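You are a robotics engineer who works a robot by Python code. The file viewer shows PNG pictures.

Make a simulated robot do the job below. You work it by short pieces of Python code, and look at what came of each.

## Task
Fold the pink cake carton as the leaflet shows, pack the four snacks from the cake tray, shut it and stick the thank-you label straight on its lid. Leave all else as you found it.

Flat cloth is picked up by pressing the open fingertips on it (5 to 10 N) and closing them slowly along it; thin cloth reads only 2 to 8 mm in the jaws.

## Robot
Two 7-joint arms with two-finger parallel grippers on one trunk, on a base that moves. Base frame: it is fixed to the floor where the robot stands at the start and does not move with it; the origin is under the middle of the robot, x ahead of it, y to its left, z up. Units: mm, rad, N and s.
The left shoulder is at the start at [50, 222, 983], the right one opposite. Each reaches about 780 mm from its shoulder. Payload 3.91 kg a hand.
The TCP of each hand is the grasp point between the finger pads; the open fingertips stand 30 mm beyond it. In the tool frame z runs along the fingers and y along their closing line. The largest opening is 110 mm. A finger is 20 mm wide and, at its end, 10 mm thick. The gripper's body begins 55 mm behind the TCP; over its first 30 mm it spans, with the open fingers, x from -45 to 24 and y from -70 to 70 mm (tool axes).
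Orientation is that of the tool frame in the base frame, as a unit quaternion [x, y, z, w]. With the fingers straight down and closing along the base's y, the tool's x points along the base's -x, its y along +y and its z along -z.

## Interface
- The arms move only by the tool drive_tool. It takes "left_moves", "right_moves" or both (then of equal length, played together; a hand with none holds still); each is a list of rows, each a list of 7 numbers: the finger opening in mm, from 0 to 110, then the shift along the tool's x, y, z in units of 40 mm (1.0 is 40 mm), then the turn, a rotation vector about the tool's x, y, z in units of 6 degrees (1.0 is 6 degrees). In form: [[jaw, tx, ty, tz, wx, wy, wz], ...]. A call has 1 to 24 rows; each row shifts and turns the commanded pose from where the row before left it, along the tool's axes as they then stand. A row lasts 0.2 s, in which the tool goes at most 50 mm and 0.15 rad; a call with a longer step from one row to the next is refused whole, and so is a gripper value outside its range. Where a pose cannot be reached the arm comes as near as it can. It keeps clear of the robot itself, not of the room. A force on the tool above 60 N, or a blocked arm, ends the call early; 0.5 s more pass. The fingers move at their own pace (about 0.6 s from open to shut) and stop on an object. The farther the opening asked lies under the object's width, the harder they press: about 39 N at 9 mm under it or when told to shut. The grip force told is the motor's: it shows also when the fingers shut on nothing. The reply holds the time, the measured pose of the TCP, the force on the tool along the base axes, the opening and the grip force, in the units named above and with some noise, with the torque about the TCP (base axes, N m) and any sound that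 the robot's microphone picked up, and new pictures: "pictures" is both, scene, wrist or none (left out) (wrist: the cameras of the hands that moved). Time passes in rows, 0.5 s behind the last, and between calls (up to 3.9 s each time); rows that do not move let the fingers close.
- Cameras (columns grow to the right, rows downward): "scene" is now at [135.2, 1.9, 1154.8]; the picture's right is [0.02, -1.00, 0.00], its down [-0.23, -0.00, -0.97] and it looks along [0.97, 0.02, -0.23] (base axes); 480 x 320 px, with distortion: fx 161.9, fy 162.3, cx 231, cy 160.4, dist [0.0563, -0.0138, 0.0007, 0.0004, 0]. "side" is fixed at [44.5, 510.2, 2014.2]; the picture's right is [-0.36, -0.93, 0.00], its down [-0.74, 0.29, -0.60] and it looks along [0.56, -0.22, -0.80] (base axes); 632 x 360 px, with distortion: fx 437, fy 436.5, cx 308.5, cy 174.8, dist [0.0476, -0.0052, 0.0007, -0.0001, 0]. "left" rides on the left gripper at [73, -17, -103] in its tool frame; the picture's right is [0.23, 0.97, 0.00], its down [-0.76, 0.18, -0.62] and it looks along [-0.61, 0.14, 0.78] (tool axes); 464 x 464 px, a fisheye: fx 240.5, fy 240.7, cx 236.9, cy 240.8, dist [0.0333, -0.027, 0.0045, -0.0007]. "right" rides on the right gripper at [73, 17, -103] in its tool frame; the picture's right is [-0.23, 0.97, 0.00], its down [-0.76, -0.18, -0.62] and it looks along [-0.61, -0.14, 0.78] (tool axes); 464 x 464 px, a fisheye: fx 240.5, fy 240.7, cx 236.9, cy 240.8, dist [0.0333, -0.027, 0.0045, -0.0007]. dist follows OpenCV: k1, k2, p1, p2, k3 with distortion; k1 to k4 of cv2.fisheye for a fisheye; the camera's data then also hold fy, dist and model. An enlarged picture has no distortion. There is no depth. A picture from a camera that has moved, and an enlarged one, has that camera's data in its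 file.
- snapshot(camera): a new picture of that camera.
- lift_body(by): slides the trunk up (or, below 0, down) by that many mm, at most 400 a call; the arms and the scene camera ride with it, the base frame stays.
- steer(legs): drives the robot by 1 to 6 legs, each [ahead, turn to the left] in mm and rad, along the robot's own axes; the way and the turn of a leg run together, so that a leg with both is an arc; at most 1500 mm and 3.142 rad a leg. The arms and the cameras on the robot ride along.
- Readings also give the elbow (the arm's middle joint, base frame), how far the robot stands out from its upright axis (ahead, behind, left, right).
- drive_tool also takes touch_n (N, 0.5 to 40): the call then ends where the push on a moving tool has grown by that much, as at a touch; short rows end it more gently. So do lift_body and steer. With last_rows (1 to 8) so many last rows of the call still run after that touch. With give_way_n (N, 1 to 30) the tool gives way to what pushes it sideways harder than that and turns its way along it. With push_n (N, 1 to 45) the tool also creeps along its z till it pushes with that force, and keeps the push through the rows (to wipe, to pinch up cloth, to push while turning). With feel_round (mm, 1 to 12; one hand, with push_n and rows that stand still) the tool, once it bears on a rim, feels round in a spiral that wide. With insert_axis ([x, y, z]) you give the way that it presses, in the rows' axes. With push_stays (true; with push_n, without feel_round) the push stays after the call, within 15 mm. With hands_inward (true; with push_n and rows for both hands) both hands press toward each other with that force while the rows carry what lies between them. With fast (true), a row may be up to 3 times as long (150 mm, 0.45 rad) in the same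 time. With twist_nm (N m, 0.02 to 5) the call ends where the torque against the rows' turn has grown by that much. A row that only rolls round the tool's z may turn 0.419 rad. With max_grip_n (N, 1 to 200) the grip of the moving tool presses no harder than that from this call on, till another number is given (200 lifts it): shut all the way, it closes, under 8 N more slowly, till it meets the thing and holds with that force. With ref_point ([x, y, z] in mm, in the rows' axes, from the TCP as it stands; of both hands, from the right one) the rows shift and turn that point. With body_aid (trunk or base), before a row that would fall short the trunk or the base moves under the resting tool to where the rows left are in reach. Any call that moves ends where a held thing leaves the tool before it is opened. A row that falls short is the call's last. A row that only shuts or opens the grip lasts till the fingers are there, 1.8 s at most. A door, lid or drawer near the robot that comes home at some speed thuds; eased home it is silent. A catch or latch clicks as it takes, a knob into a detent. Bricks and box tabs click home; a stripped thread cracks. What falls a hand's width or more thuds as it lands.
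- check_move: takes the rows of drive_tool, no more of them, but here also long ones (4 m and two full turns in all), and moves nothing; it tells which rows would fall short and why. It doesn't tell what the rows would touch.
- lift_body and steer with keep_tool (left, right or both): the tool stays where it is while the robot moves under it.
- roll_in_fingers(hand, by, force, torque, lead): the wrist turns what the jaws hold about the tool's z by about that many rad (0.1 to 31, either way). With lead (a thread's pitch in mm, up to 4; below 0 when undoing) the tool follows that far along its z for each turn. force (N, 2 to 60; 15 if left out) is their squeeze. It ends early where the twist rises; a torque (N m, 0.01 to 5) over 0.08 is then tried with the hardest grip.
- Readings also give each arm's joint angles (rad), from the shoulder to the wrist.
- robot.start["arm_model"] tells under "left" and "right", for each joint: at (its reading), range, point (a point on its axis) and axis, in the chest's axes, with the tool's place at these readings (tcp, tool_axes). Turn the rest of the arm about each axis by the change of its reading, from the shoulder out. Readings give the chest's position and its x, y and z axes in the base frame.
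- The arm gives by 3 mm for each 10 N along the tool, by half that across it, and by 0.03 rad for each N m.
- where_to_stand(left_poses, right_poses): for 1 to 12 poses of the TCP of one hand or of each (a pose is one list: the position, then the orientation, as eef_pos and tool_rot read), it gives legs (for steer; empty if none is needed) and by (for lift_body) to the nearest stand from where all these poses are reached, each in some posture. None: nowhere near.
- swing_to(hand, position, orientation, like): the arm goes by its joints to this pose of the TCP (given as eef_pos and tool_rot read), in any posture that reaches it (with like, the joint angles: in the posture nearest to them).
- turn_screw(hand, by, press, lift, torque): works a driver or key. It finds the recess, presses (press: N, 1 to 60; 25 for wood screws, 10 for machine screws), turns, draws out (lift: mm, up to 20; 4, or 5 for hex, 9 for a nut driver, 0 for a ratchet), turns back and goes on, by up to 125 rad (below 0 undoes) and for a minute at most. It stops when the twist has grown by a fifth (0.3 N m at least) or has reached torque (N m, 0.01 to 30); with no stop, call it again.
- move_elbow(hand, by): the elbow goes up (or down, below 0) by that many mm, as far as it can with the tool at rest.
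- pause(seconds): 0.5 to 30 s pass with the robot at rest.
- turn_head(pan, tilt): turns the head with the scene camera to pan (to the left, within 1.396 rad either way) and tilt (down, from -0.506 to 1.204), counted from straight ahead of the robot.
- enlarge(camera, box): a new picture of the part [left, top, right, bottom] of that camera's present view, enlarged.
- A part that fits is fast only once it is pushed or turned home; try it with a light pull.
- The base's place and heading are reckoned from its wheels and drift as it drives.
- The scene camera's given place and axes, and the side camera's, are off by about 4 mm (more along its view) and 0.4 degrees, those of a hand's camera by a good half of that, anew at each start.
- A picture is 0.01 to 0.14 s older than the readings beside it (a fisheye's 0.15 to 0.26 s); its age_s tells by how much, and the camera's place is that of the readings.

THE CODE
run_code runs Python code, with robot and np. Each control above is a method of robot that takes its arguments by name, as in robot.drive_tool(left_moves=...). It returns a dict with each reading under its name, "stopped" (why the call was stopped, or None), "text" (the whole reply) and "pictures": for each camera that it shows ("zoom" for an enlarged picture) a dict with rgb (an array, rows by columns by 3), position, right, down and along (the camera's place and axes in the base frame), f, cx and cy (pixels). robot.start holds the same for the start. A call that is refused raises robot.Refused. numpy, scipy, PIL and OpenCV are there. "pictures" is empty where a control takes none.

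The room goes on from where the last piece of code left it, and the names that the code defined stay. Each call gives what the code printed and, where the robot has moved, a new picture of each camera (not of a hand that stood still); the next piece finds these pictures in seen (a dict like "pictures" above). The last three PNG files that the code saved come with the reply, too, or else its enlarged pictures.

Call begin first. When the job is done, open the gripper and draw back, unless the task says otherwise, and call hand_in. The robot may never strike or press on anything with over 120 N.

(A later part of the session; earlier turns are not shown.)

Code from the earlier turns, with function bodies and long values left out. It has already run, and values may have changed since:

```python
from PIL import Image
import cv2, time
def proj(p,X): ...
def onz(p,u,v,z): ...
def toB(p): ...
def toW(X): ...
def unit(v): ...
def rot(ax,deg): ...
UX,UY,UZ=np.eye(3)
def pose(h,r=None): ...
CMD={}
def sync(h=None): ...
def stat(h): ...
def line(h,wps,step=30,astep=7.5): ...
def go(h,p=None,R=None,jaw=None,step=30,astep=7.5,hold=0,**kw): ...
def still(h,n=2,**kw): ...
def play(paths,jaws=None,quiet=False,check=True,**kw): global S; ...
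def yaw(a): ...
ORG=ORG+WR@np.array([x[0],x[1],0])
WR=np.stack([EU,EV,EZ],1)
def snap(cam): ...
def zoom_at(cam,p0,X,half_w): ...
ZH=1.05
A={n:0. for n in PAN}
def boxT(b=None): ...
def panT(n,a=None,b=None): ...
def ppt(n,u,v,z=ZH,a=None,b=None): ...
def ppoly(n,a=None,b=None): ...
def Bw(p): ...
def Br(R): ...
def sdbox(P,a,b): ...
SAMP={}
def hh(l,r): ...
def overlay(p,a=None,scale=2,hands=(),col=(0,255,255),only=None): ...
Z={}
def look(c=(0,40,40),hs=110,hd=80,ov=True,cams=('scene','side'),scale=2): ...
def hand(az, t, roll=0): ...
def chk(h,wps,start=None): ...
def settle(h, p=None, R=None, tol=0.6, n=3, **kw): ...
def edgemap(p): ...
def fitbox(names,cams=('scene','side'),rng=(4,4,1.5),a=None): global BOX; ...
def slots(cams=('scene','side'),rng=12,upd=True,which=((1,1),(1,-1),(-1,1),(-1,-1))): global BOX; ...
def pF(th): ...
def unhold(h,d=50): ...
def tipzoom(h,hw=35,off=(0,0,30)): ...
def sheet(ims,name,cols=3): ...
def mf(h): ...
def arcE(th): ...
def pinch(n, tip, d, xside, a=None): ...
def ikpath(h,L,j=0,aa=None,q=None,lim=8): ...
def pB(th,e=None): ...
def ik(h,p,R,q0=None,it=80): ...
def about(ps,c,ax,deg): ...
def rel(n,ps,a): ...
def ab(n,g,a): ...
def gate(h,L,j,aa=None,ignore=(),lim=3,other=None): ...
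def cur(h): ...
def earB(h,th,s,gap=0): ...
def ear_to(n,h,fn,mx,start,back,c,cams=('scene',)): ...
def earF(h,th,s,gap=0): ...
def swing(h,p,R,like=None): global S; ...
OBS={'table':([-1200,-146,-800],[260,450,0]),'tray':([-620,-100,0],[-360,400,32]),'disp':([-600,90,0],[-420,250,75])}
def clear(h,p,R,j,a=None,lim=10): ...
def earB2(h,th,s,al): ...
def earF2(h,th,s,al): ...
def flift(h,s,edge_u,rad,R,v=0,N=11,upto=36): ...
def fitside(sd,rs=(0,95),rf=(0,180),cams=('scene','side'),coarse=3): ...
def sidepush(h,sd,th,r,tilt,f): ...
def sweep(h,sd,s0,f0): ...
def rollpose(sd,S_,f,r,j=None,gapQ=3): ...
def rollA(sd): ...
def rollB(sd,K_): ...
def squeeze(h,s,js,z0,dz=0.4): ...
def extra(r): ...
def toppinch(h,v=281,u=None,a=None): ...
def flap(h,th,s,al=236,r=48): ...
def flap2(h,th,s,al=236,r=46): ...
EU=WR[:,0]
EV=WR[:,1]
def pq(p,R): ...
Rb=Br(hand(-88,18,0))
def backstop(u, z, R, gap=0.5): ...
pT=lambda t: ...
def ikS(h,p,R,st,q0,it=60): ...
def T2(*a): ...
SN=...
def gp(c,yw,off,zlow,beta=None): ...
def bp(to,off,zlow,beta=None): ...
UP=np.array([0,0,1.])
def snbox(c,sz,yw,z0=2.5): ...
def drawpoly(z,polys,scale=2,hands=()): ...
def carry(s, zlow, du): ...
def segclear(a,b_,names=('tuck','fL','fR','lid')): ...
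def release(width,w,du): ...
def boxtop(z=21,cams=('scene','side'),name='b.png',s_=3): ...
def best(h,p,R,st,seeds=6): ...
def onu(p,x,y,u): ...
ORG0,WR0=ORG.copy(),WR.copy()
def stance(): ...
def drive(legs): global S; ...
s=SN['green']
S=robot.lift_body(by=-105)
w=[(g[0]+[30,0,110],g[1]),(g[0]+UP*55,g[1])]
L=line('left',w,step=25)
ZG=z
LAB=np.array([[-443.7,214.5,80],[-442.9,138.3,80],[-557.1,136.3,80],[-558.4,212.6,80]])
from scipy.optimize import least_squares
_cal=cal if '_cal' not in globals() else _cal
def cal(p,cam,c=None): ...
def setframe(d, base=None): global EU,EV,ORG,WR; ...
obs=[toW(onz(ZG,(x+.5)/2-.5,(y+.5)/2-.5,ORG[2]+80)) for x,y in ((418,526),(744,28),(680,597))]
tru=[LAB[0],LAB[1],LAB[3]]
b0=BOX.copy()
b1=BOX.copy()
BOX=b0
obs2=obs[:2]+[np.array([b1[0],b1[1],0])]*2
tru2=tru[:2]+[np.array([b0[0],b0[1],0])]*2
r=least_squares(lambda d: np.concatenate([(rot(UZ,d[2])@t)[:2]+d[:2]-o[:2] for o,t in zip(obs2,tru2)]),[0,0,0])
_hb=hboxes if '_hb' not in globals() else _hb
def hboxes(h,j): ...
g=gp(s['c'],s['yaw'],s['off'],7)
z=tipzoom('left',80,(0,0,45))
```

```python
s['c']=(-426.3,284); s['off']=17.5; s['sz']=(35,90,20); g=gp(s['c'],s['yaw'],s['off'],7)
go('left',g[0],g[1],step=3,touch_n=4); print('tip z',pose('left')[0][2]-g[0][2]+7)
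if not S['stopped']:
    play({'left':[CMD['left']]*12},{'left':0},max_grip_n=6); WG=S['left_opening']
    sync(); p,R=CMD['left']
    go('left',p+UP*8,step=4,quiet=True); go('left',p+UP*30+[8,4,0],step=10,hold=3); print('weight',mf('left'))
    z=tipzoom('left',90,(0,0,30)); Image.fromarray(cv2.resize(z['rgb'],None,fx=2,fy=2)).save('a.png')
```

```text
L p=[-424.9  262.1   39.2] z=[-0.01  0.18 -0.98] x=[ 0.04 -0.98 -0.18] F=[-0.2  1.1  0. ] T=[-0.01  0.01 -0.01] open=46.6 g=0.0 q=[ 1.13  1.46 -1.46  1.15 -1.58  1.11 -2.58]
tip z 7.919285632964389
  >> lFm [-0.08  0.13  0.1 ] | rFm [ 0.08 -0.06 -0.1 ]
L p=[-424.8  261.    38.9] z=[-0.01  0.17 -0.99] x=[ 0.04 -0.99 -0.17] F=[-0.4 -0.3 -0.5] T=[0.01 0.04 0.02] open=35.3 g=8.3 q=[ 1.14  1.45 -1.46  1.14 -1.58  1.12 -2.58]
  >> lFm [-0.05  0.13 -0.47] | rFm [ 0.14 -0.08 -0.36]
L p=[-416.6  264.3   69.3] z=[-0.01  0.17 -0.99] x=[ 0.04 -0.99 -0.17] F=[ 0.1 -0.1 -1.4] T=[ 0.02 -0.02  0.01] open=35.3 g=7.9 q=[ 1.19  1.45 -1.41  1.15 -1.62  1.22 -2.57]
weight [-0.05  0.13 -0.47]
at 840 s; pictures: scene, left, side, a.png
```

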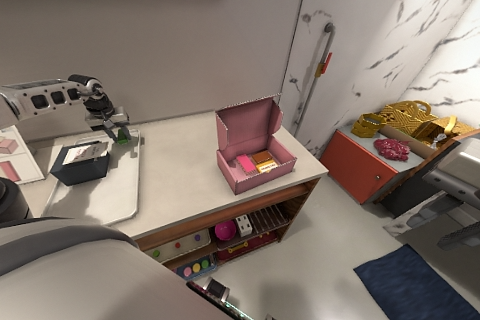

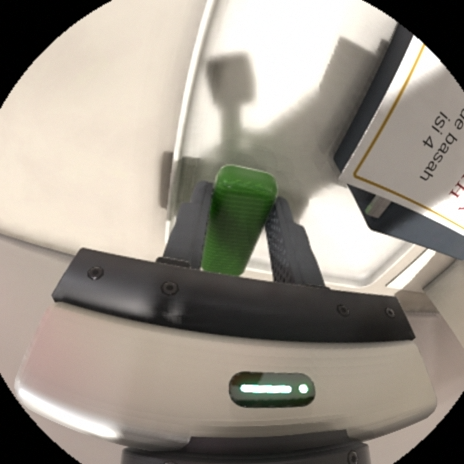

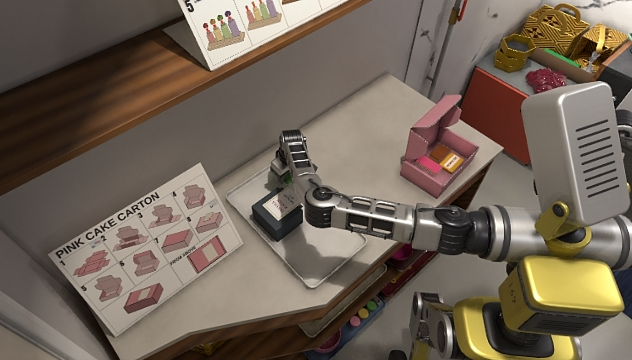

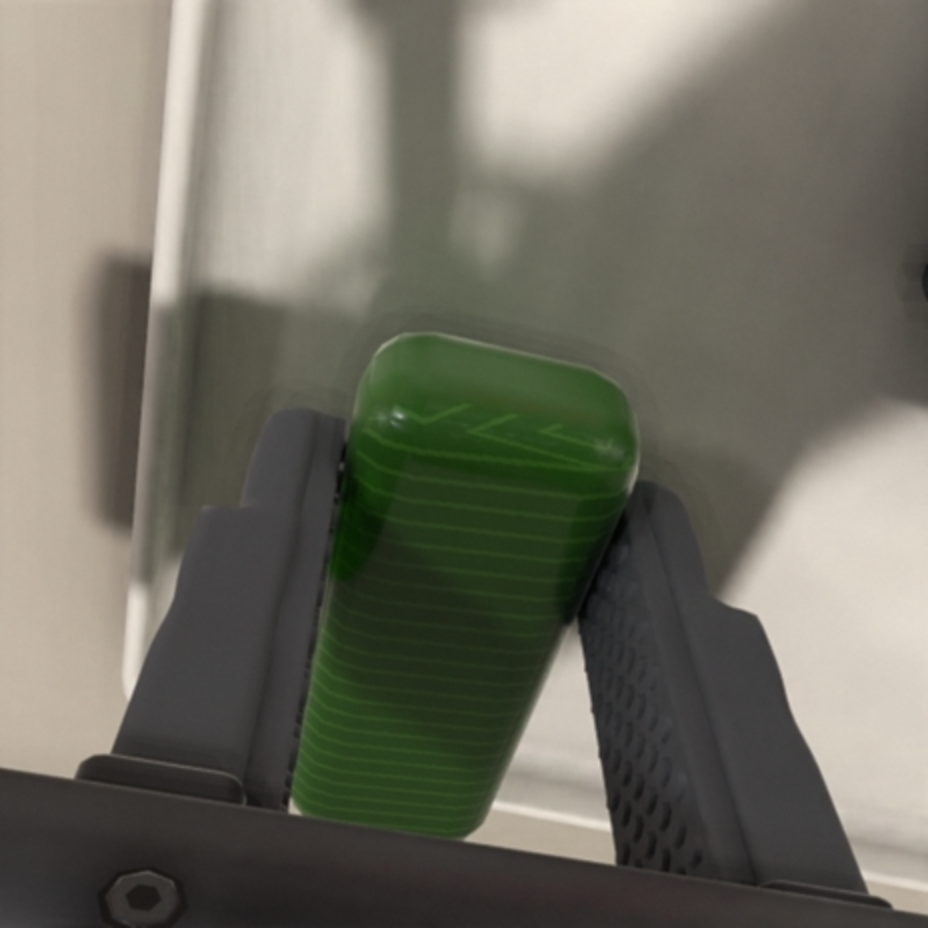

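```python
s['off']=18.5; s['to']=(-67.5,-16)
b=bp(s['to'],s['off'],5); R=b[1]
w=[([-370,240,140],CMD['left'][1]),([-260,60,145],R),(Bw([-190,-30,145]),R),(b[0]+UP*105+[0,0,0],R),(b[0]+UP*45,R)]
L=line('left',w,step=30); gate('left',L+[b],35.3); print(chk('left',w+[b]))
q=S['left_joint angles']
for p_,R_ in w[1:]+[b]:
    q,e,el,wr=ik('left',p_,R_,q); print(p_.round(0),segclear(el,wr))
play({'left':line('left',w[:4],step=30)}); settle('left',*w[3],n=1)
Z['left']=tipzoom('left',130,(15,0,60))
SNP={'pink':((-20.5,23),(40,85,21)),'brown':((51.5,24),(70,45,20)),'yellow':((45,-29),(80,53,14))}
def packed(): return [snbox(Bw([*c_,0]),sz,BOX[2],2.1) for c_,sz in SNP.values()]
im=overlay(Z['left'],scale=2)
for P in packed(): cv2.polylines(im,[np.round(((proj(Z['left'],ORG+P@WR.T)+0.5)*2-0.5)*8).astype(np.int32)],True,(0,255,0),1,cv2.LINE_AA,3)
Image.fromarray(im).save('a.png')
```

```text
clear {'eFL': (9.5, 'fin+', 25), 'TL': (5.3, 'fin+', 25), 'IL': (5.3, 'fin+', 25), 'SL': (10.7, 'bar', 25), 'floor': (3.2, 'tip+', 25), 'F': (11.8, 'bar', 25), 'table': (5.0, 'tip+', 25)}
every row is in reach
Traceback (most recent call last):
  File "code140", line 8, in <module>
    q,e,el,wr=ik('left',p_,R_,q); print(p_.round(0),segclear(el,wr))
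                                        ^^^^^^^^
AttributeError: 'list' object has no attribute 'round'. Did you mean: 'count'?
at 840 s; pictures: scene, side
```

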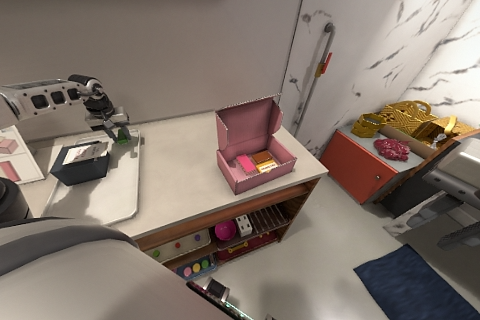

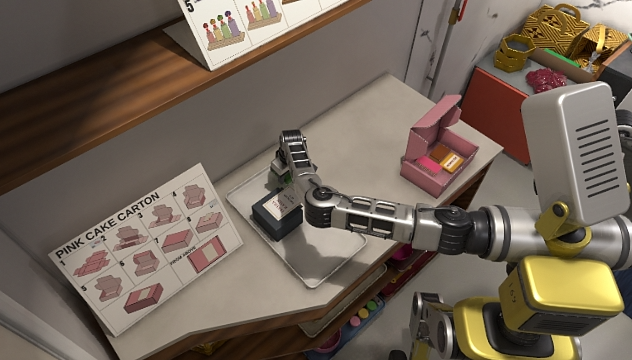

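```python
w=[(np.array([-370,240,140.]),CMD['left'][1]),(np.array([-280,50,145.]),R),(Bw([-190,-64,145]),R),(Bw([-67.5,-64,145]),R),(b[0]+UP*85,R),(b[0]+UP*45,R)]
L=line('left',w,step=25); gate('left',L+[b],35.3); print(chk('left',w+[b]))
cc=b[1].T@(Bw([*s['to'],14])-b[0]); Rr=b[1].T@boxT()[0]
best_=(1e9,)
for p_,R_ in L:
    for n in ('fL','TL','F','tuck','lid'):
        Rn,t=panT(n); Q=((SAMP[n]@Rn.T+t-p_)@R_-cc)@Rr
        best_=min(best_,(round(float(sdbox(Q,np.array([-18,-45,-12.]),np.array([18,45,12.])).min()),1),n))
print('roll clearance',best_)
q=S['left_joint angles']
for p_,R_ in w[1:]+[b]:
    q,e,el,wr=ik('left',p_,R_,q); print(p_.round(0),segclear(el,wr))
play({'left':line('left',w[:5],step=25)}); settle('left',*w[4],n=1)
Z['left']=tipzoom('left',130,(15,0,60))
SNP={'pink':((-20.5,23),(40,85,21)),'brown':((51.5,24),(70,45,20)),'yellow':((45,-29),(80,53,14))}
def packed(): return [snbox(Bw([*c_,0]),sz,BOX[2],2.1) for c_,sz in SNP.values()]
def ovp(z,name,scale=2):
    im=overlay(z,scale=scale)
    for P in packed(): cv2.polylines(im,[np.round(((proj(z,ORG+P@WR.T)+0.5)*scale-0.5)*8).astype(np.int32)],True,(0,255,0),1,cv2.LINE_AA,3)
    Image.fromarray(im).save(name)
ovp(Z['left'],'a.png')
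```

```text
clear {'eFL': (9.5, 'fin+', 30), 'TL': (5.3, 'fin+', 30), 'IL': (5.3, 'fin+', 30), 'SL': (10.7, 'bar', 30), 'floor': (3.2, 'tip+', 30), 'F': (11.8, 'bar', 30), 'table': (5.0, 'tip+', 30)}
every row is in reach
roll clearance (14.7, 'fL')
[-280.   50.  145.] {'tuck': 218.0, 'fL': 228.0, 'fR': 417.0, 'lid': 225.0}
[-160. -108.  145.] {'tuck': 185.0, 'fL': 205.0, 'fR': 343.0, 'lid': 225.0}
[-38. -97. 145.] {'tuck': 118.0, 'fL': 148.0, 'fR': 248.0, 'lid': 162.0}
[-40. -73. 121.] {'tuck': 98.0, 'fL': 128.0, 'fR': 224.0, 'lid': 146.0}
[-40. -73.  81.] {'tuck': 87.0, 'fL': 102.0, 'fR': 207.0, 'lid': 134.0}
[-40. -73.  36.] {'tuck': 89.0, 'fL': 80.0, 'fR': 195.0, 'lid': 127.0}
L p=[-39.6 -71.9 121.1] z=[-0.02  0.18 -0.98] x=[ 0.09 -0.98 -0.18] F=[-0.7 -0.2 -0.9] T=[-0.   -0.03 -0.02] open=35.3 g=8.5 q=[ 1.45  0.64 -1.51  1.91 -1.81  1.69 -0.98]
L p=[-39.7 -72.  120.5] z=[-0.02  0.18 -0.98] x=[ 0.09 -0.98 -0.18] F=[ 0.  -1.  -1.1] T=[ 0.01  0.02 -0.01] open=35.3 g=8.3 q=[ 1.45  0.63 -1.51  1.91 -1.81  1.69 -0.98]
at 847 s; pictures: scene, left, side, a.png
```

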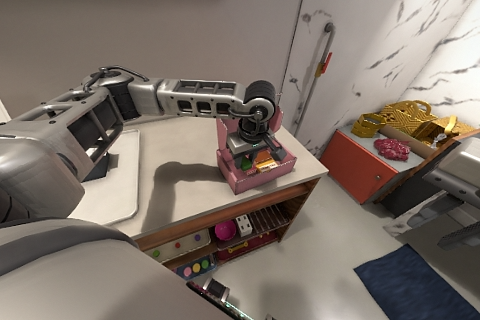

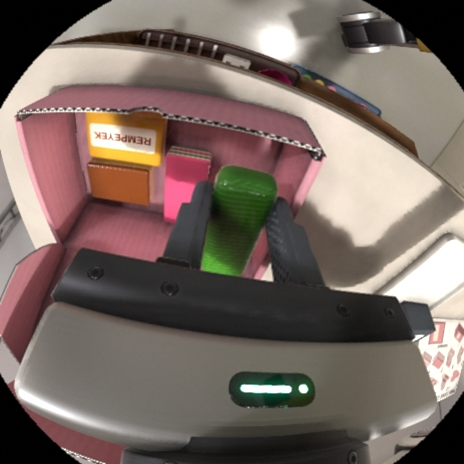

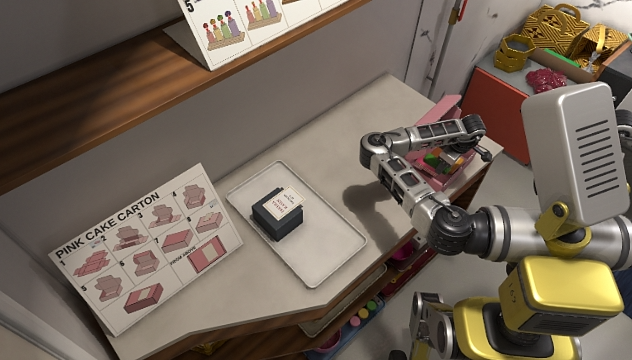

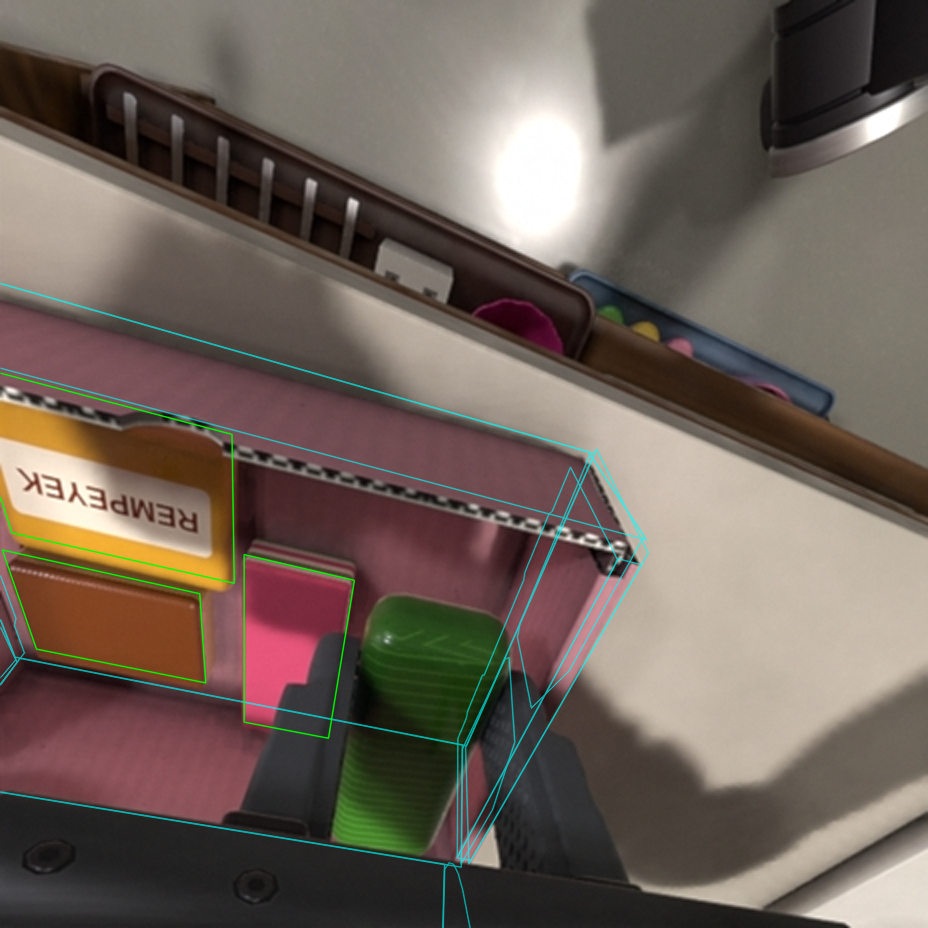

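```python
dd=np.array([2.2,2.0,0])
b=bp(s['to'],s['off'],5); b=(b[0]+dd,b[1])
go('left',b[0]+UP*55+[2,0,0],R,step=8,touch_n=3); print(S['stopped'])
if not S['stopped']:
    go('left',b[0]+UP*28,R,step=5,touch_n=3); print(S['stopped'])
Z['left']=tipzoom('left',130,(15,0,30)); ovp(Z['left'],'a.png')
```

```text
L p=[-35.3 -72.2  91.7] z=[-0.01  0.17 -0.99] x=[ 0.09 -0.98 -0.17] F=[ 0.   0.3 -1.2] T=[-0.03 -0.01  0.04] open=35.3 g=8.0 q=[ 1.4   0.63 -1.55  1.89 -1.87  1.63 -0.98]
None
L p=[-36.3 -72.   64.9] z=[-0.01  0.17 -0.99] x=[ 0.09 -0.98 -0.17] F=[0.1 0.4 0.2] T=[-0.01 -0.01  0.01] open=35.3 g=8.4 q=[ 1.35  0.62 -1.58  1.86 -1.92  1.58 -0.99]
None
at 850 s; pictures: scene, left, side, a.png
```

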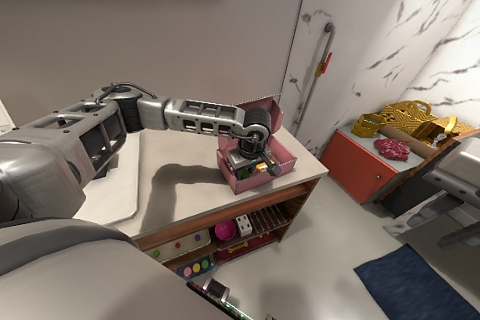

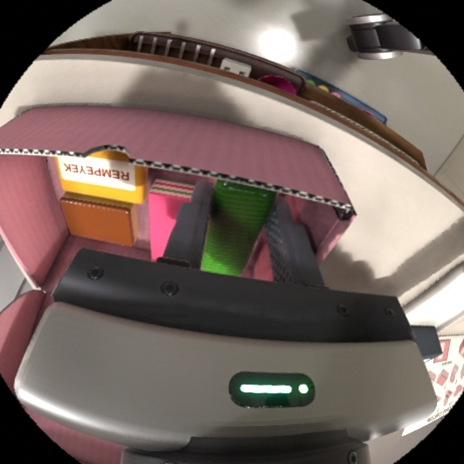

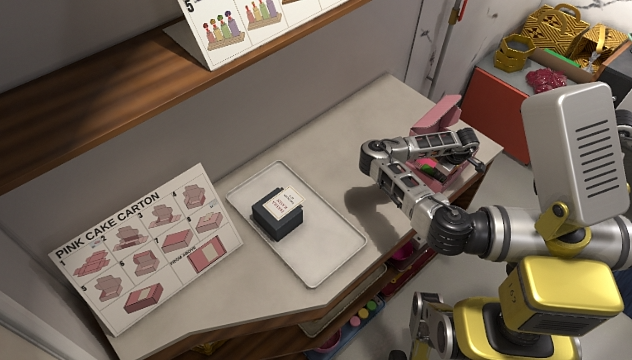

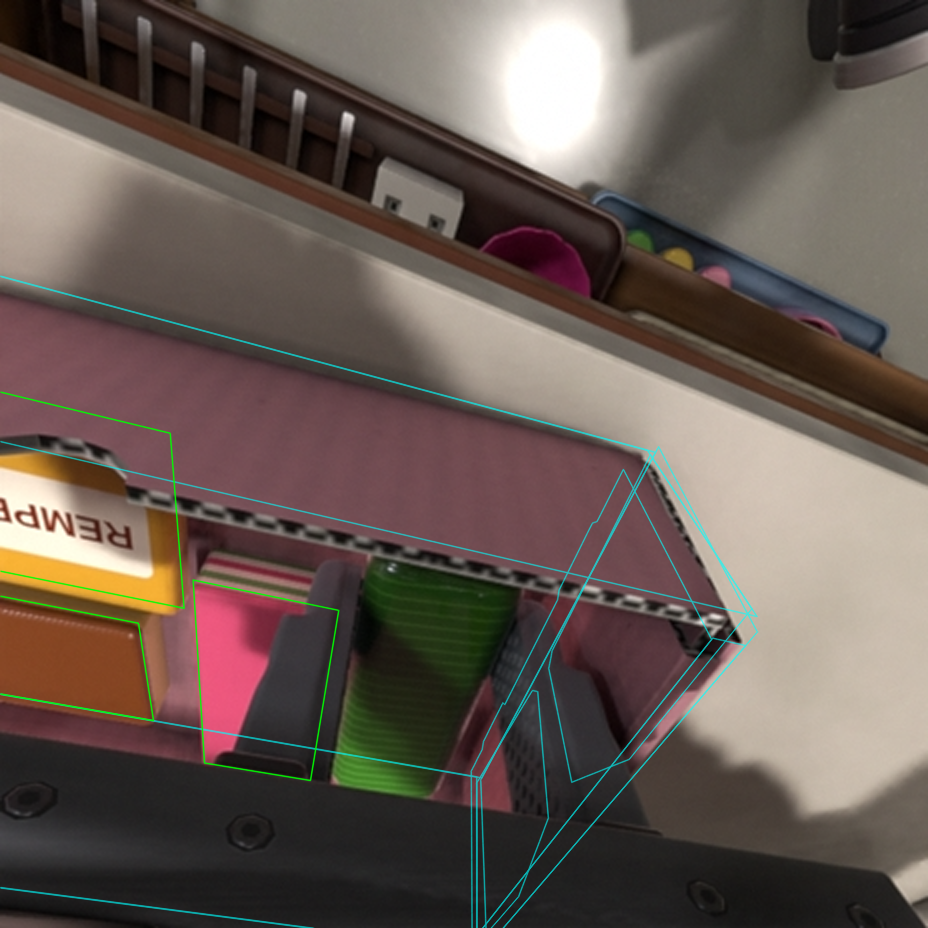

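```python
b=(b[0]+[-1.5,0,0],b[1])
go('left',b[0]+UP*6,R,step=3,touch_n=3); print(S['stopped'])
if not S['stopped']:
    go('left',b[0]-UP*2.5,R,step=1.0,touch_n=3)
zz=pose('left')[0][2]-b[0][2]+5; print('lowest tip z',zz)
still('left',3)
Z['left']=tipzoom('left',130,(15,0,30)); ovp(Z['left'],'a.png')
```

```text
L p=[-37.8 -72.6  42.8] z=[-0.01  0.16 -0.99] x=[ 0.09 -0.98 -0.16] F=[-0.  -0.9 -0.5] T=[-0.01 -0.01  0.01] open=35.3 g=8.2 q=[ 1.31  0.62 -1.6   1.85 -1.96  1.54 -0.99]
None
  >> stopped in row 9 (left hand): the force on the tool changed by as much as was asked; the commanded pose now lies on the row's line, as far along as the tool got
L p=[-38.3 -73.4  37.7] z=[-0.01  0.17 -0.99] x=[ 0.09 -0.98 -0.17] F=[-0.3 -0.7 -0.4] T=[0.06 0.03 0.01] open=35.3 g=8.2 q=[ 1.3   0.61 -1.61  1.84 -1.97  1.54 -0.99]
lowest tip z 6.419285632964389
  >> lFm [ 0.13 -0.07  0.03] | rFm [ 0.05 -0.02 -0.03]
L p=[-39.2 -74.6  37.5] z=[-0.01  0.17 -0.99] x=[ 0.09 -0.98 -0.17] F=[ 0.4  0.3 -1.1] T=[ 0.01 -0.01 -0.01] open=35.3 g=8.6 q=[ 1.3   0.62 -1.61  1.85 -1.98  1.54 -0.98]
at 856 s; pictures: scene, left, side, a.png
```

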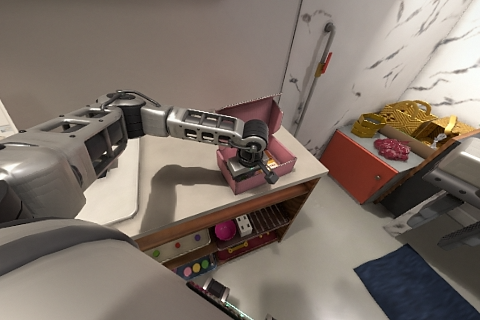

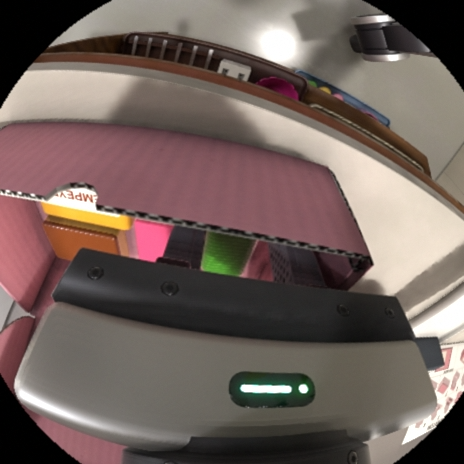

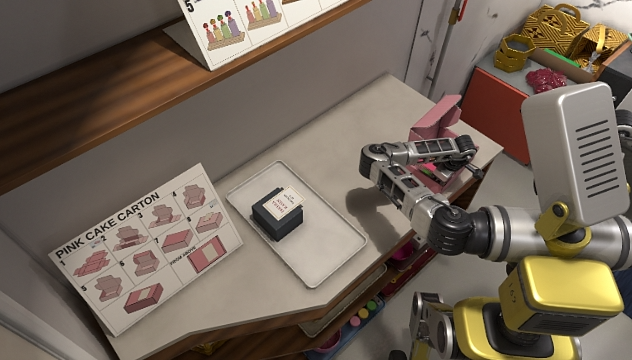

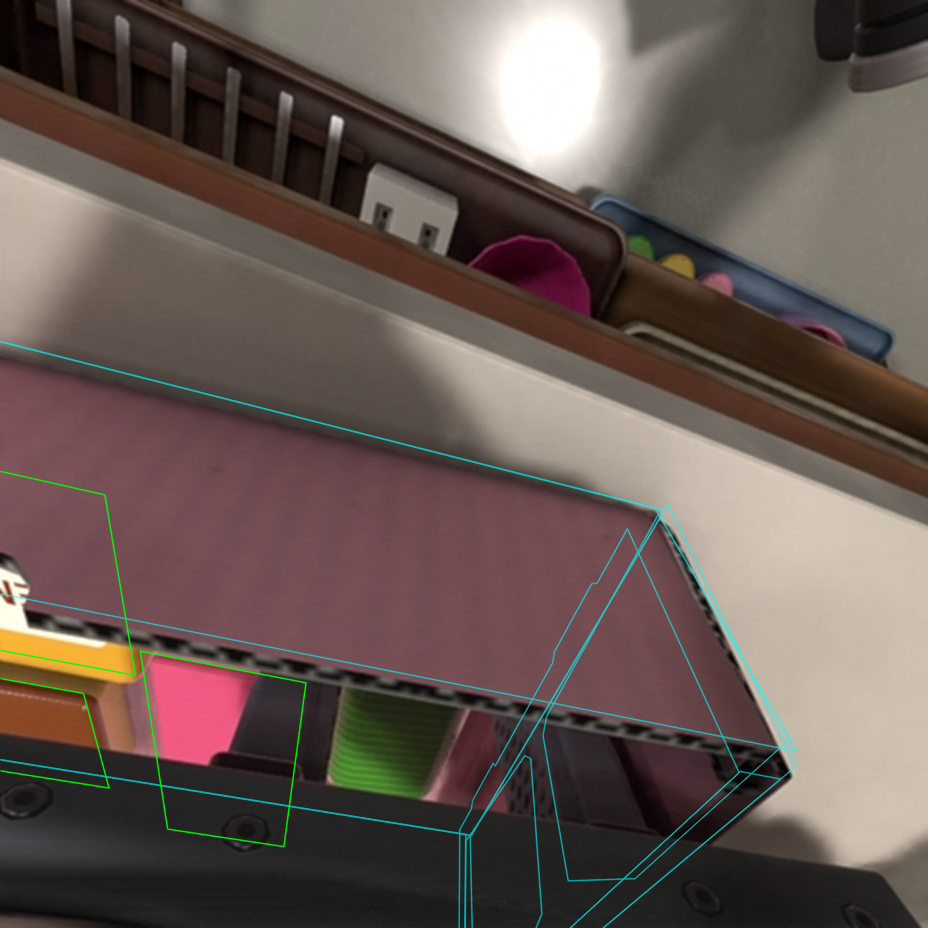

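```python
sync(); p,R_=CMD['left']
go('left',p+Br(np.eye(3))@[0.5,4.5,-0.6],step=1.5,hold=2)
sync(); p,R_=CMD['left']
play({'left':[CMD['left']]*5},{'left':35.3+5},quiet=True)
go('left',p+UP*24+[0,-1,0],step=6,quiet=True)
play({'left':line('left',[(p+UP*40+[6,-3,0],R),(p+UP*90+[6,-8,0],R),(Bw([-190,-64,160]),R),(np.array([-290,-20,200.]),R)],step=20)})
look((20,-10,60),75,80); boxtop()
```

```text
>> lFm [-0.16 -0.67  0.03] | rFm [-0.02  0.07 -0.41]
L p=[-39.7 -68.5  37.1] z=[-0.01  0.16 -0.99] x=[ 0.09 -0.98 -0.17] F=[-0.   0.5  1.2] T=[0.07 0.05 0.05] open=35.3 g=8.0 q=[ 1.31  0.62 -1.61  1.83 -1.97  1.53 -1.  ]
  >> lFm [-0.09 -0.16  0.06] | rFm [-0.21 -0.01 -0.06]
L p=[-288.7  -20.1  199. ] z=[-0.01  0.18 -0.98] x=[ 0.08 -0.98 -0.18] F=[-0.5  0.2  0.3] T=[ 0.02 -0.01 -0.04] open=40.4 g=0.0 q=[ 1.51  1.62 -1.27  2.44 -1.56  1.75 -1.45]
at 864 s; pictures: scene, left, side, a.png, b.png
```

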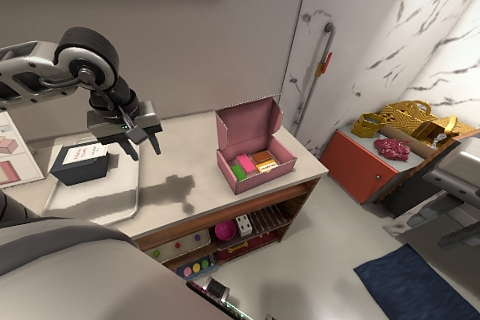

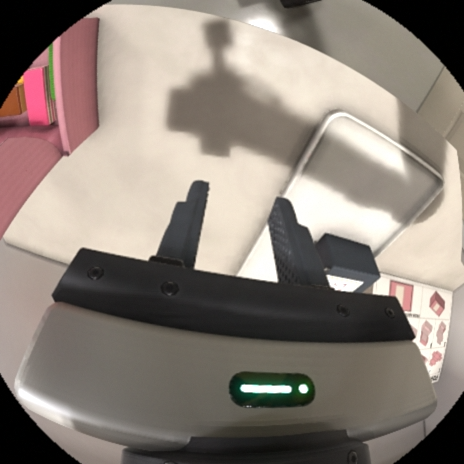

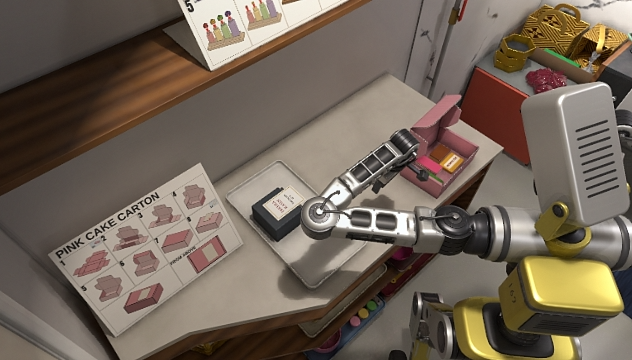

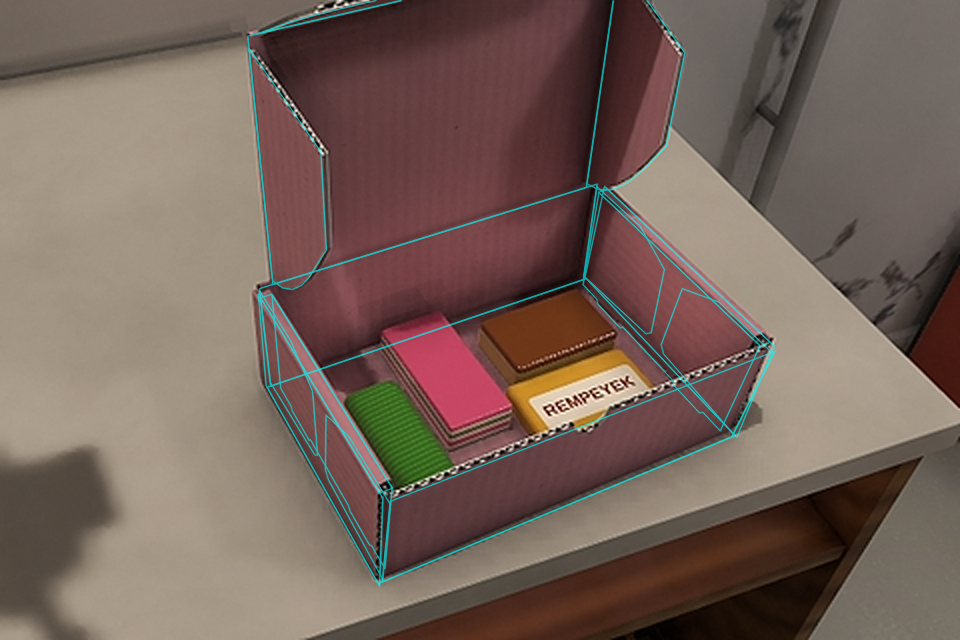

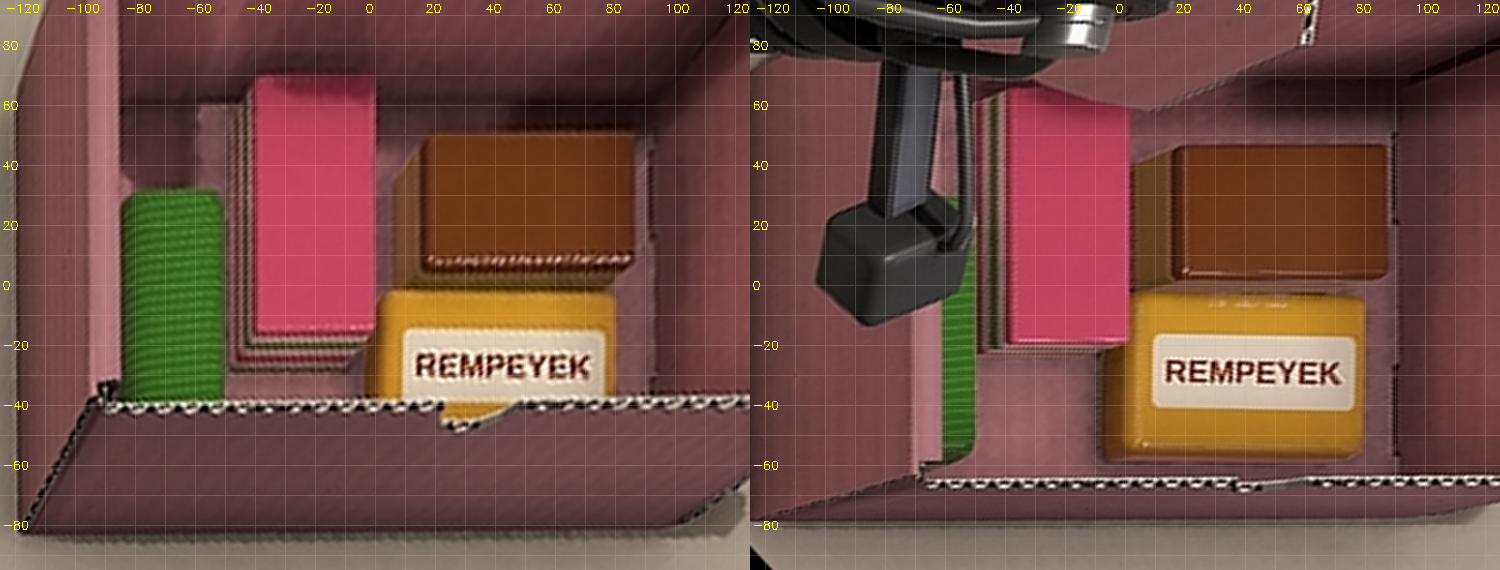

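```python
SNP['green']=((-68,-14.5),(35,89,20))
def adict(al,th,B=None):
    B=A['B'] if B is None else B
    return {'B':B,'lid':180-B-al,'tuck':th}
def strad(al,th,be,d=42,u=-25,gap=1.0,B=None,jaw=None,jmax=100,dv=0):
    # right hand, camera toward -u; the front finger's inner lower edge on the tuck's outer face at d
    a=adict(al,th,B); R=Br(rot(np.array([1.,0,0]),be)@yaw(-90))
    P2=ppt('tuck',u,291.5+d,0.0,a)+Br(np.eye(3))[:,1]*dv
    yb=R[:,1]*np.sign(R[:,1]@Br(np.eye(3))[:,1])
    if jaw is None:
        jaw=jmax
        while jaw>20:
            p=P2+yb*(jaw-0.5)/2-R[:,2]*30
            Rn,t=panT('lid',a); pts=np.array([P2+yb*(jaw-0.5)-R[:,2]*k for k in np.linspace(0,85,35)]); Q=(pts-t)@Rn
            dist=np.hypot(np.maximum(Q[:,1]-292.5,0),np.maximum(-Q[:,2],0))
            if dist.min()<gap: break
            jaw-=0.5
    return P2+yb*jaw/2-R[:,2]*30,R,jaw,a
SEQ=[(86,62,-22),(85,72,-22),(80,80,-20),(70,84,-16),(60,86,-12),(50,88,-5),(42,94,2),(36,100,9),(30,101,14),(24,101,18)]
st=(-30,-410,0,390); q=np.array([1.66,0.3,-1.61,1.32,-1.44,1.62,-0.64])
pb=backstop(-45,40,Rb)
for al,th,be in SEQ:
    p,R,j,a=strad(al,th,be,B=88); q,e,el,wr=ikS('right',p,R,st,q)
    tip=boxT()[0].T@(ppt('tuck',0,359,ZH,a)-boxT()[1])
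    print(al,th,be,p.round(0),j,round(e,3),q.round(2),'tip',tip[1:].round(1),clear('right',p,R,j,a,8),hh((pb,Rb,0),(p,R,j))[0])
print(ikS('left',pb,Rb,st,[0.79,0.54,-1.23,1.16,-0.68,0.8,-1.75]))
```

```text
86 62 -22 [ -5.  19. 260.] 20.0 0.001 [ 1.66  0.2  -1.55  1.26 -1.17  1.84 -0.53] tip [  4.8 245.6] {'tuck': (-0.3, 'tip-')} 112.1
85 72 -22 [ -6.  26. 247.] 47.0 0.002 [ 1.64  0.18 -1.56  1.23 -1.19  1.83 -0.57] tip [ -1.8 233.1] {'lid': (1.4, 'tip+'), 'tuck': (0.3, 'tip-')} 99.4
80 80 -20 [ -5.  13. 237.] 50.0 0.0 [ 1.63  0.23 -1.57  1.34 -1.21  1.77 -0.51] tip [-16.  216.3] {'lid': (1.1, 'tip+'), 'tuck': (0.6, 'tip-')} 98.6
70 84 -16 [ -3.  -9. 222.] 54.5 0.0 [ 1.62  0.29 -1.59  1.53 -1.27  1.68 -0.41] tip [-38.3 193.5] {'lid': (1.9, 'tip+'), 'tuck': (0.9, 'tip-')} 102.5
60 86 -12 [ -1. -28. 205.] 59.5 0.0 [ 1.61  0.34 -1.61  1.68 -1.34  1.6  -0.31] tip [-56.2 169.6] {'lid': (1.4, 'tip+'), 'tuck': (1.0, 'tip-')} 106.0
50 88 -5 [  0. -46. 187.] 62.5 0.0 [ 1.61  0.38 -1.65  1.86 -1.47  1.51 -0.19] tip [-69.3 143.2] {'lid': (1.6, 'tip+'), 'tuck': (1.1, 'tip-')} 103.5
42 94 2 [  1. -56. 169.] 63.5 0.0 [ 1.6   0.39 -1.71  1.98 -1.63  1.44 -0.07] tip [-72.2 117.6] {'lid': (1.2, 'tip+'), 'tuck': (1.0, 'tip-')} 96.7
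36 100 9 [  2. -63. 156.] 62.0 0.0 [ 1.6   0.39 -1.76  2.09 -1.8   1.41  0.06] tip [-69.7  98.4] {'lid': (1.9, 'tip+'), 'tuck': (1.0, 'tip-')} 93.3
30 101 14 [  2. -69. 144.] 63.0 0.0 [ 1.59  0.39 -1.82  2.15 -1.94  1.4   0.16] tip [-70.3  82.6] {'lid': (1.3, 'tip+'), 'tuck': (0.9, 'tip-')} 90.3
24 101 18 [  3. -74. 131.] 65.0 0.0 [ 1.57  0.37 -1.87  2.19 -2.06  1.4   0.25] tip [-70.4  67.2] {'lid': (1.2, 'tip+'), 'tuck': (0.9, 'tip-')} 87.6
(array([ 0.77,  0.58, -1.26,  1.3 , -0.71,  0.7 , -1.7 ]), np.float64(6.477008464808413e-05), array([-400.42, -174.8 ,  209.24]), array([-237.45,   40.92,  107.95]))
at 864 s; pictures: none, as the robot has not moved
```

```python
S=robot.lift_body(by=95); extra(S); sync()
go('left',[-190,-80,335],hand(-30,80,180))
print(S['stands out'],toW(S['left_elbow']).round(0),toW(S['right_elbow']).round(0),toW(S['chest position']).round(0)); stat('right')
u,v,ps=stance(); tu,tv=-30,-410
hd=-np.degrees(np.arctan2(tu-u,tv-v)); print(u,v,ps,hd)
drive([(0,hd-ps)])
u,v,ps=stance(); drive([(np.hypot(tu-u,tv-v),0)])
u,v,ps=stance(); drive([(0,-ps)])
S=robot.turn_head(pan=0,tilt=0.85); sync(); stat('left'); stat('right')
look((20,0,100),100,90)
```

```text
L p=[-190.7  -81.3  337.2] z=[ 0.08  0.15 -0.99] x=[-0.49 -0.86 -0.17] F=[ 0.7 -0.6  0.4] T=[ 0.02 -0.02 -0.03] open=40.4 g=0.1 q=[ 1.66  1.17 -1.23  2.41 -1.41  1.81 -1.61]
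[369.0, 293.0, 551.0, 516.0] [-453.   11.  447.] [ 235. -628.  447.] [-250. -467.  430.]
R p=[ 109.4 -380.5  329.4] z=[ 0.  0. -1.] x=[-0.97 -0.23  0.  ] F=[-0.6  0.8 -0.7] T=[-0.01  0.   -0.01] open=24.3 g=0.2 q=[ 1.63  0.94 -1.27  2.25 -1.32  1.82 -1.27]
-251.50420602574533 -462.5736253735385 -46.32772849009527 -76.64801474592129
stance [-249.5 -468.3  -76.4] None
stance [ -30.9 -411.2  -76.2] None
stance [ -28.9 -412.1   -0.8] None
L p=[-261.4  -99.8  337.6] z=[-0.04  0.17 -0.99] x=[ 0.27 -0.95 -0.17] F=[ 0.4 -0.3  1. ] T=[ 0.02  0.02 -0.05] open=40.4 g=0.0 q=[ 1.65  1.18 -1.23  2.41 -1.41  1.81 -1.61]
R p=[160.1 -94.1 330.6] z=[ 0. -0. -1.] x=[-0.52 -0.86 -0.  ] F=[0.1 0.4 0.4] T=[0.01 0.01 0.02] open=24.3 g=0.1 q=[ 1.62  0.94 -1.27  2.25 -1.32  1.82 -1.27]
at 882 s; pictures: scene, right, left, side, a.png, b.png
```

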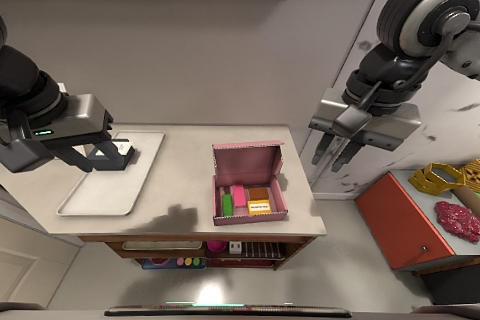

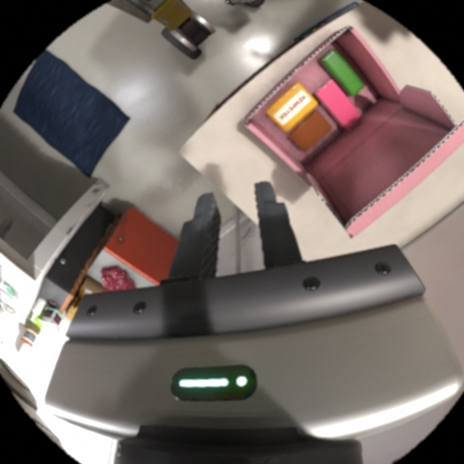

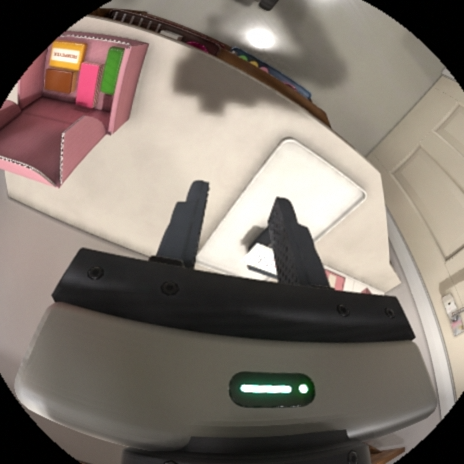

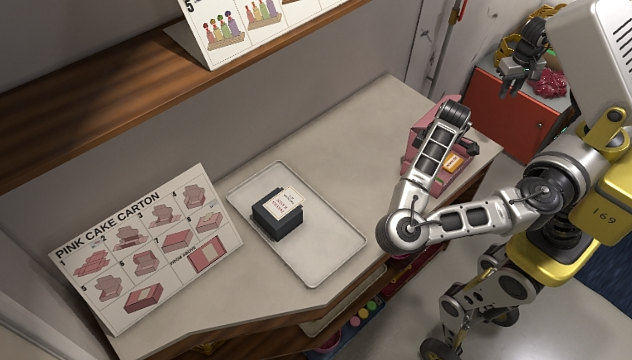

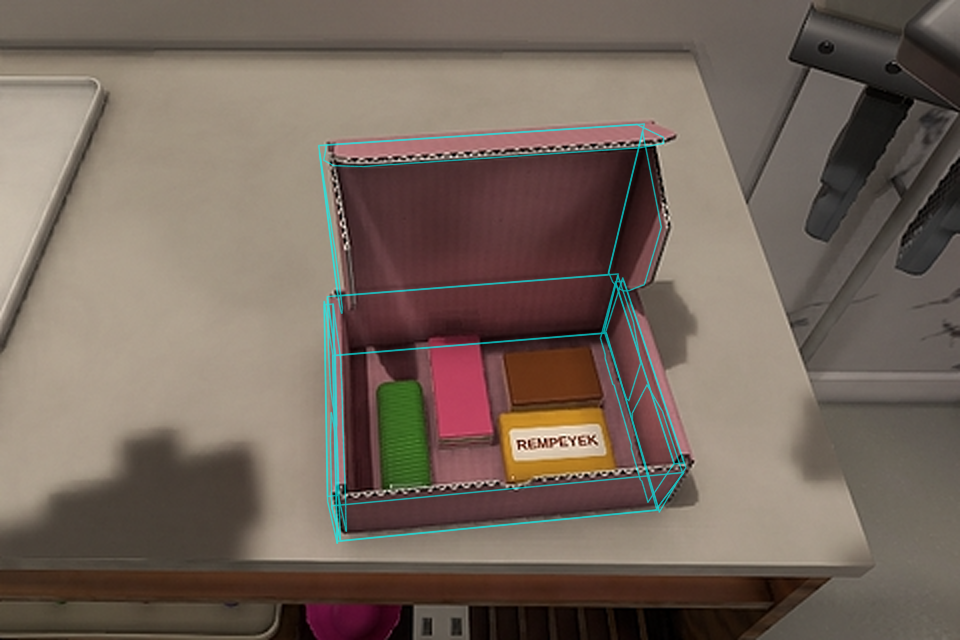

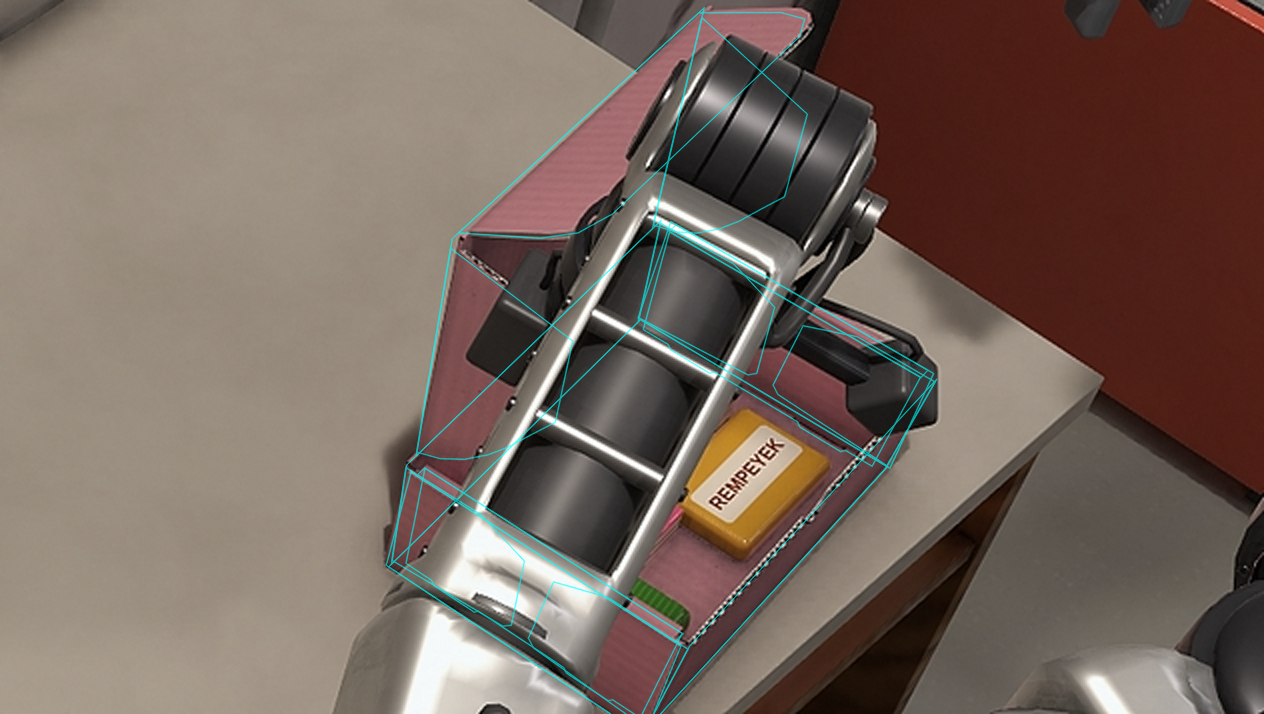

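```python
S=robot.lift_body(by=-40); extra(S); sync()
play({'left':line('left',[([-250,-20,260],yaw(60)),([-240,30,230],hand(-80,50,0))])},{'left':0})
def segscore(pics,segs):
    Ps=[];Ds=[]
    for x,y in segs:
        m=max(1,int(np.linalg.norm(y-x)/3)); Ps.append(x+(y-x)*((np.arange(m)+0.5)/m)[:,None]); Ds.append(np.tile(unit(y-x),(m,1)))
    Ps=ORG+np.concatenate(Ps)@WR.T; Ds=np.concatenate(Ds)@WR.T; tot=0;cnt=0
    for p in pics:
        if 'em' not in p: p['em']=edgemap(p)
        uv=proj(p,Ps); t=proj(p,Ps+Ds)-uv; t/=np.linalg.norm(t,axis=1,keepdims=True)+1e-9; m=uv.astype(np.float32)[None]
        gx,gy=[cv2.remap(e,m[...,0],m[...,1],cv2.INTER_LINEAR)[0] for e in p['em']]
        gn=np.linalg.norm(gx*t[:,1:]-gy*t[:,:1],axis=1); gt=np.linalg.norm(gx*t[:,:1]+gy*t[:,1:],axis=1)
        tot+=np.tanh(np.maximum(gn-gt,0)/10).sum(); cnt+=len(gn)
    return tot/cnt
def polysegs(P): return list(zip(P,np.roll(P,-1,0)))
def fitshift(pics,polys,rng_=10,yawr=0):
    c=np.mean([P.mean(0) for P in polys],0)*[1,1,0]
    f=lambda d: segscore(pics,sum([polysegs((P-c)@rot(UZ,d[2]).T+c+[d[0],d[1],0]) for P in polys],[]))
    G=[(f((x,y,0)),x,y,0) for x in np.arange(-rng_,rng_+.1,1.) for y in np.arange(-rng_,rng_+.1,1.)]
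    sc,*d=max(G); d=np.array(d,float)
    for k in (1,0.5,0.25,0.25):
        for ax in range(3 if yawr else 2):
            cs=[d+np.eye(3)[ax]*t*k*(yawr if ax==2 else 1) for t in np.linspace(-1,1,7)]; ss=[f(x) for x in cs]; d=cs[int(np.argmax(ss))]; sc=max(ss)
    return d,round(sc,3),c
p0=snap('scene'); zl=zoom_at('scene',p0,toB([-500,175,80]),35); zb_=zoom_at('scene',p0,toB(Bw([0,0,30])),55)
zr=zoom_at('right',snap('right'),toB(Bw([0,0,30])),90); zlf=zoom_at('left',snap('left'),toB(Bw([0,0,30])),90); zs=zoom_at('side',snap('side'),toB(Bw([0,0,30])),50)
print('label',fitshift([zl],[LAB]))
snk=[snbox(Bw([*SNP[k][0],0]),SNP[k][1],BOX[2],2.1) for k in ('pink','brown')]
for nm,z in (('scene',zb_),('right',zr),('left',zlf),('side',zs)):
    print(nm,fitshift([z],snk),fitshift([z],[ppoly(n) for n in ('F','TL','TR')],yawr=1))
```

```text
L p=[-240.4   32.4  229.4] z=[ 0.63  0.11 -0.77] x=[0.76 0.13 0.64] F=[ 0.1 -0.1  0.3] T=[ 0.01 -0.   -0.02] open=0.0 g=30.0 q=[ 1.3   1.19 -1.27  1.85 -1.16  1.14 -0.83]
label (array([6.25, 7.67, 0.  ]), np.float64(0.697), array([-500.52,  175.43,    0.  ]))
scene (array([4.25, 4.  , 0.  ]), np.float64(0.779), array([37.15, -2.72,  0.  ])) (array([ 6.08,  2.42, -0.33]), np.float64(0.611), array([ 26.06, -52.82,   0.  ]))
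right (array([ 5.42, -0.08,  0.  ]), np.float64(0.75), array([37.15, -2.72,  0.  ])) (array([4.17, 2.58, 0.  ]), np.float64(0.732), array([ 26.06, -52.82,   0.  ]))
left (array([7.58, 7.33, 0.  ]), np.float64(0.187), array([37.15, -2.72,  0.  ])) (array([9.92, 8.83, 0.  ]), np.float64(0.697), array([ 26.06, -52.82,   0.  ]))
side (array([ 0.58, -0.33,  0.  ]), np.float64(0.731), array([37.15, -2.72,  0.  ])) (array([ 3.  , -0.75,  0.42]), np.float64(0.512), array([ 26.06, -52.82,   0.  ]))
at 887 s; pictures: scene, right, left, side, 1565_zoom.png, 1567_zoom.png, 1569_zoom.png
```

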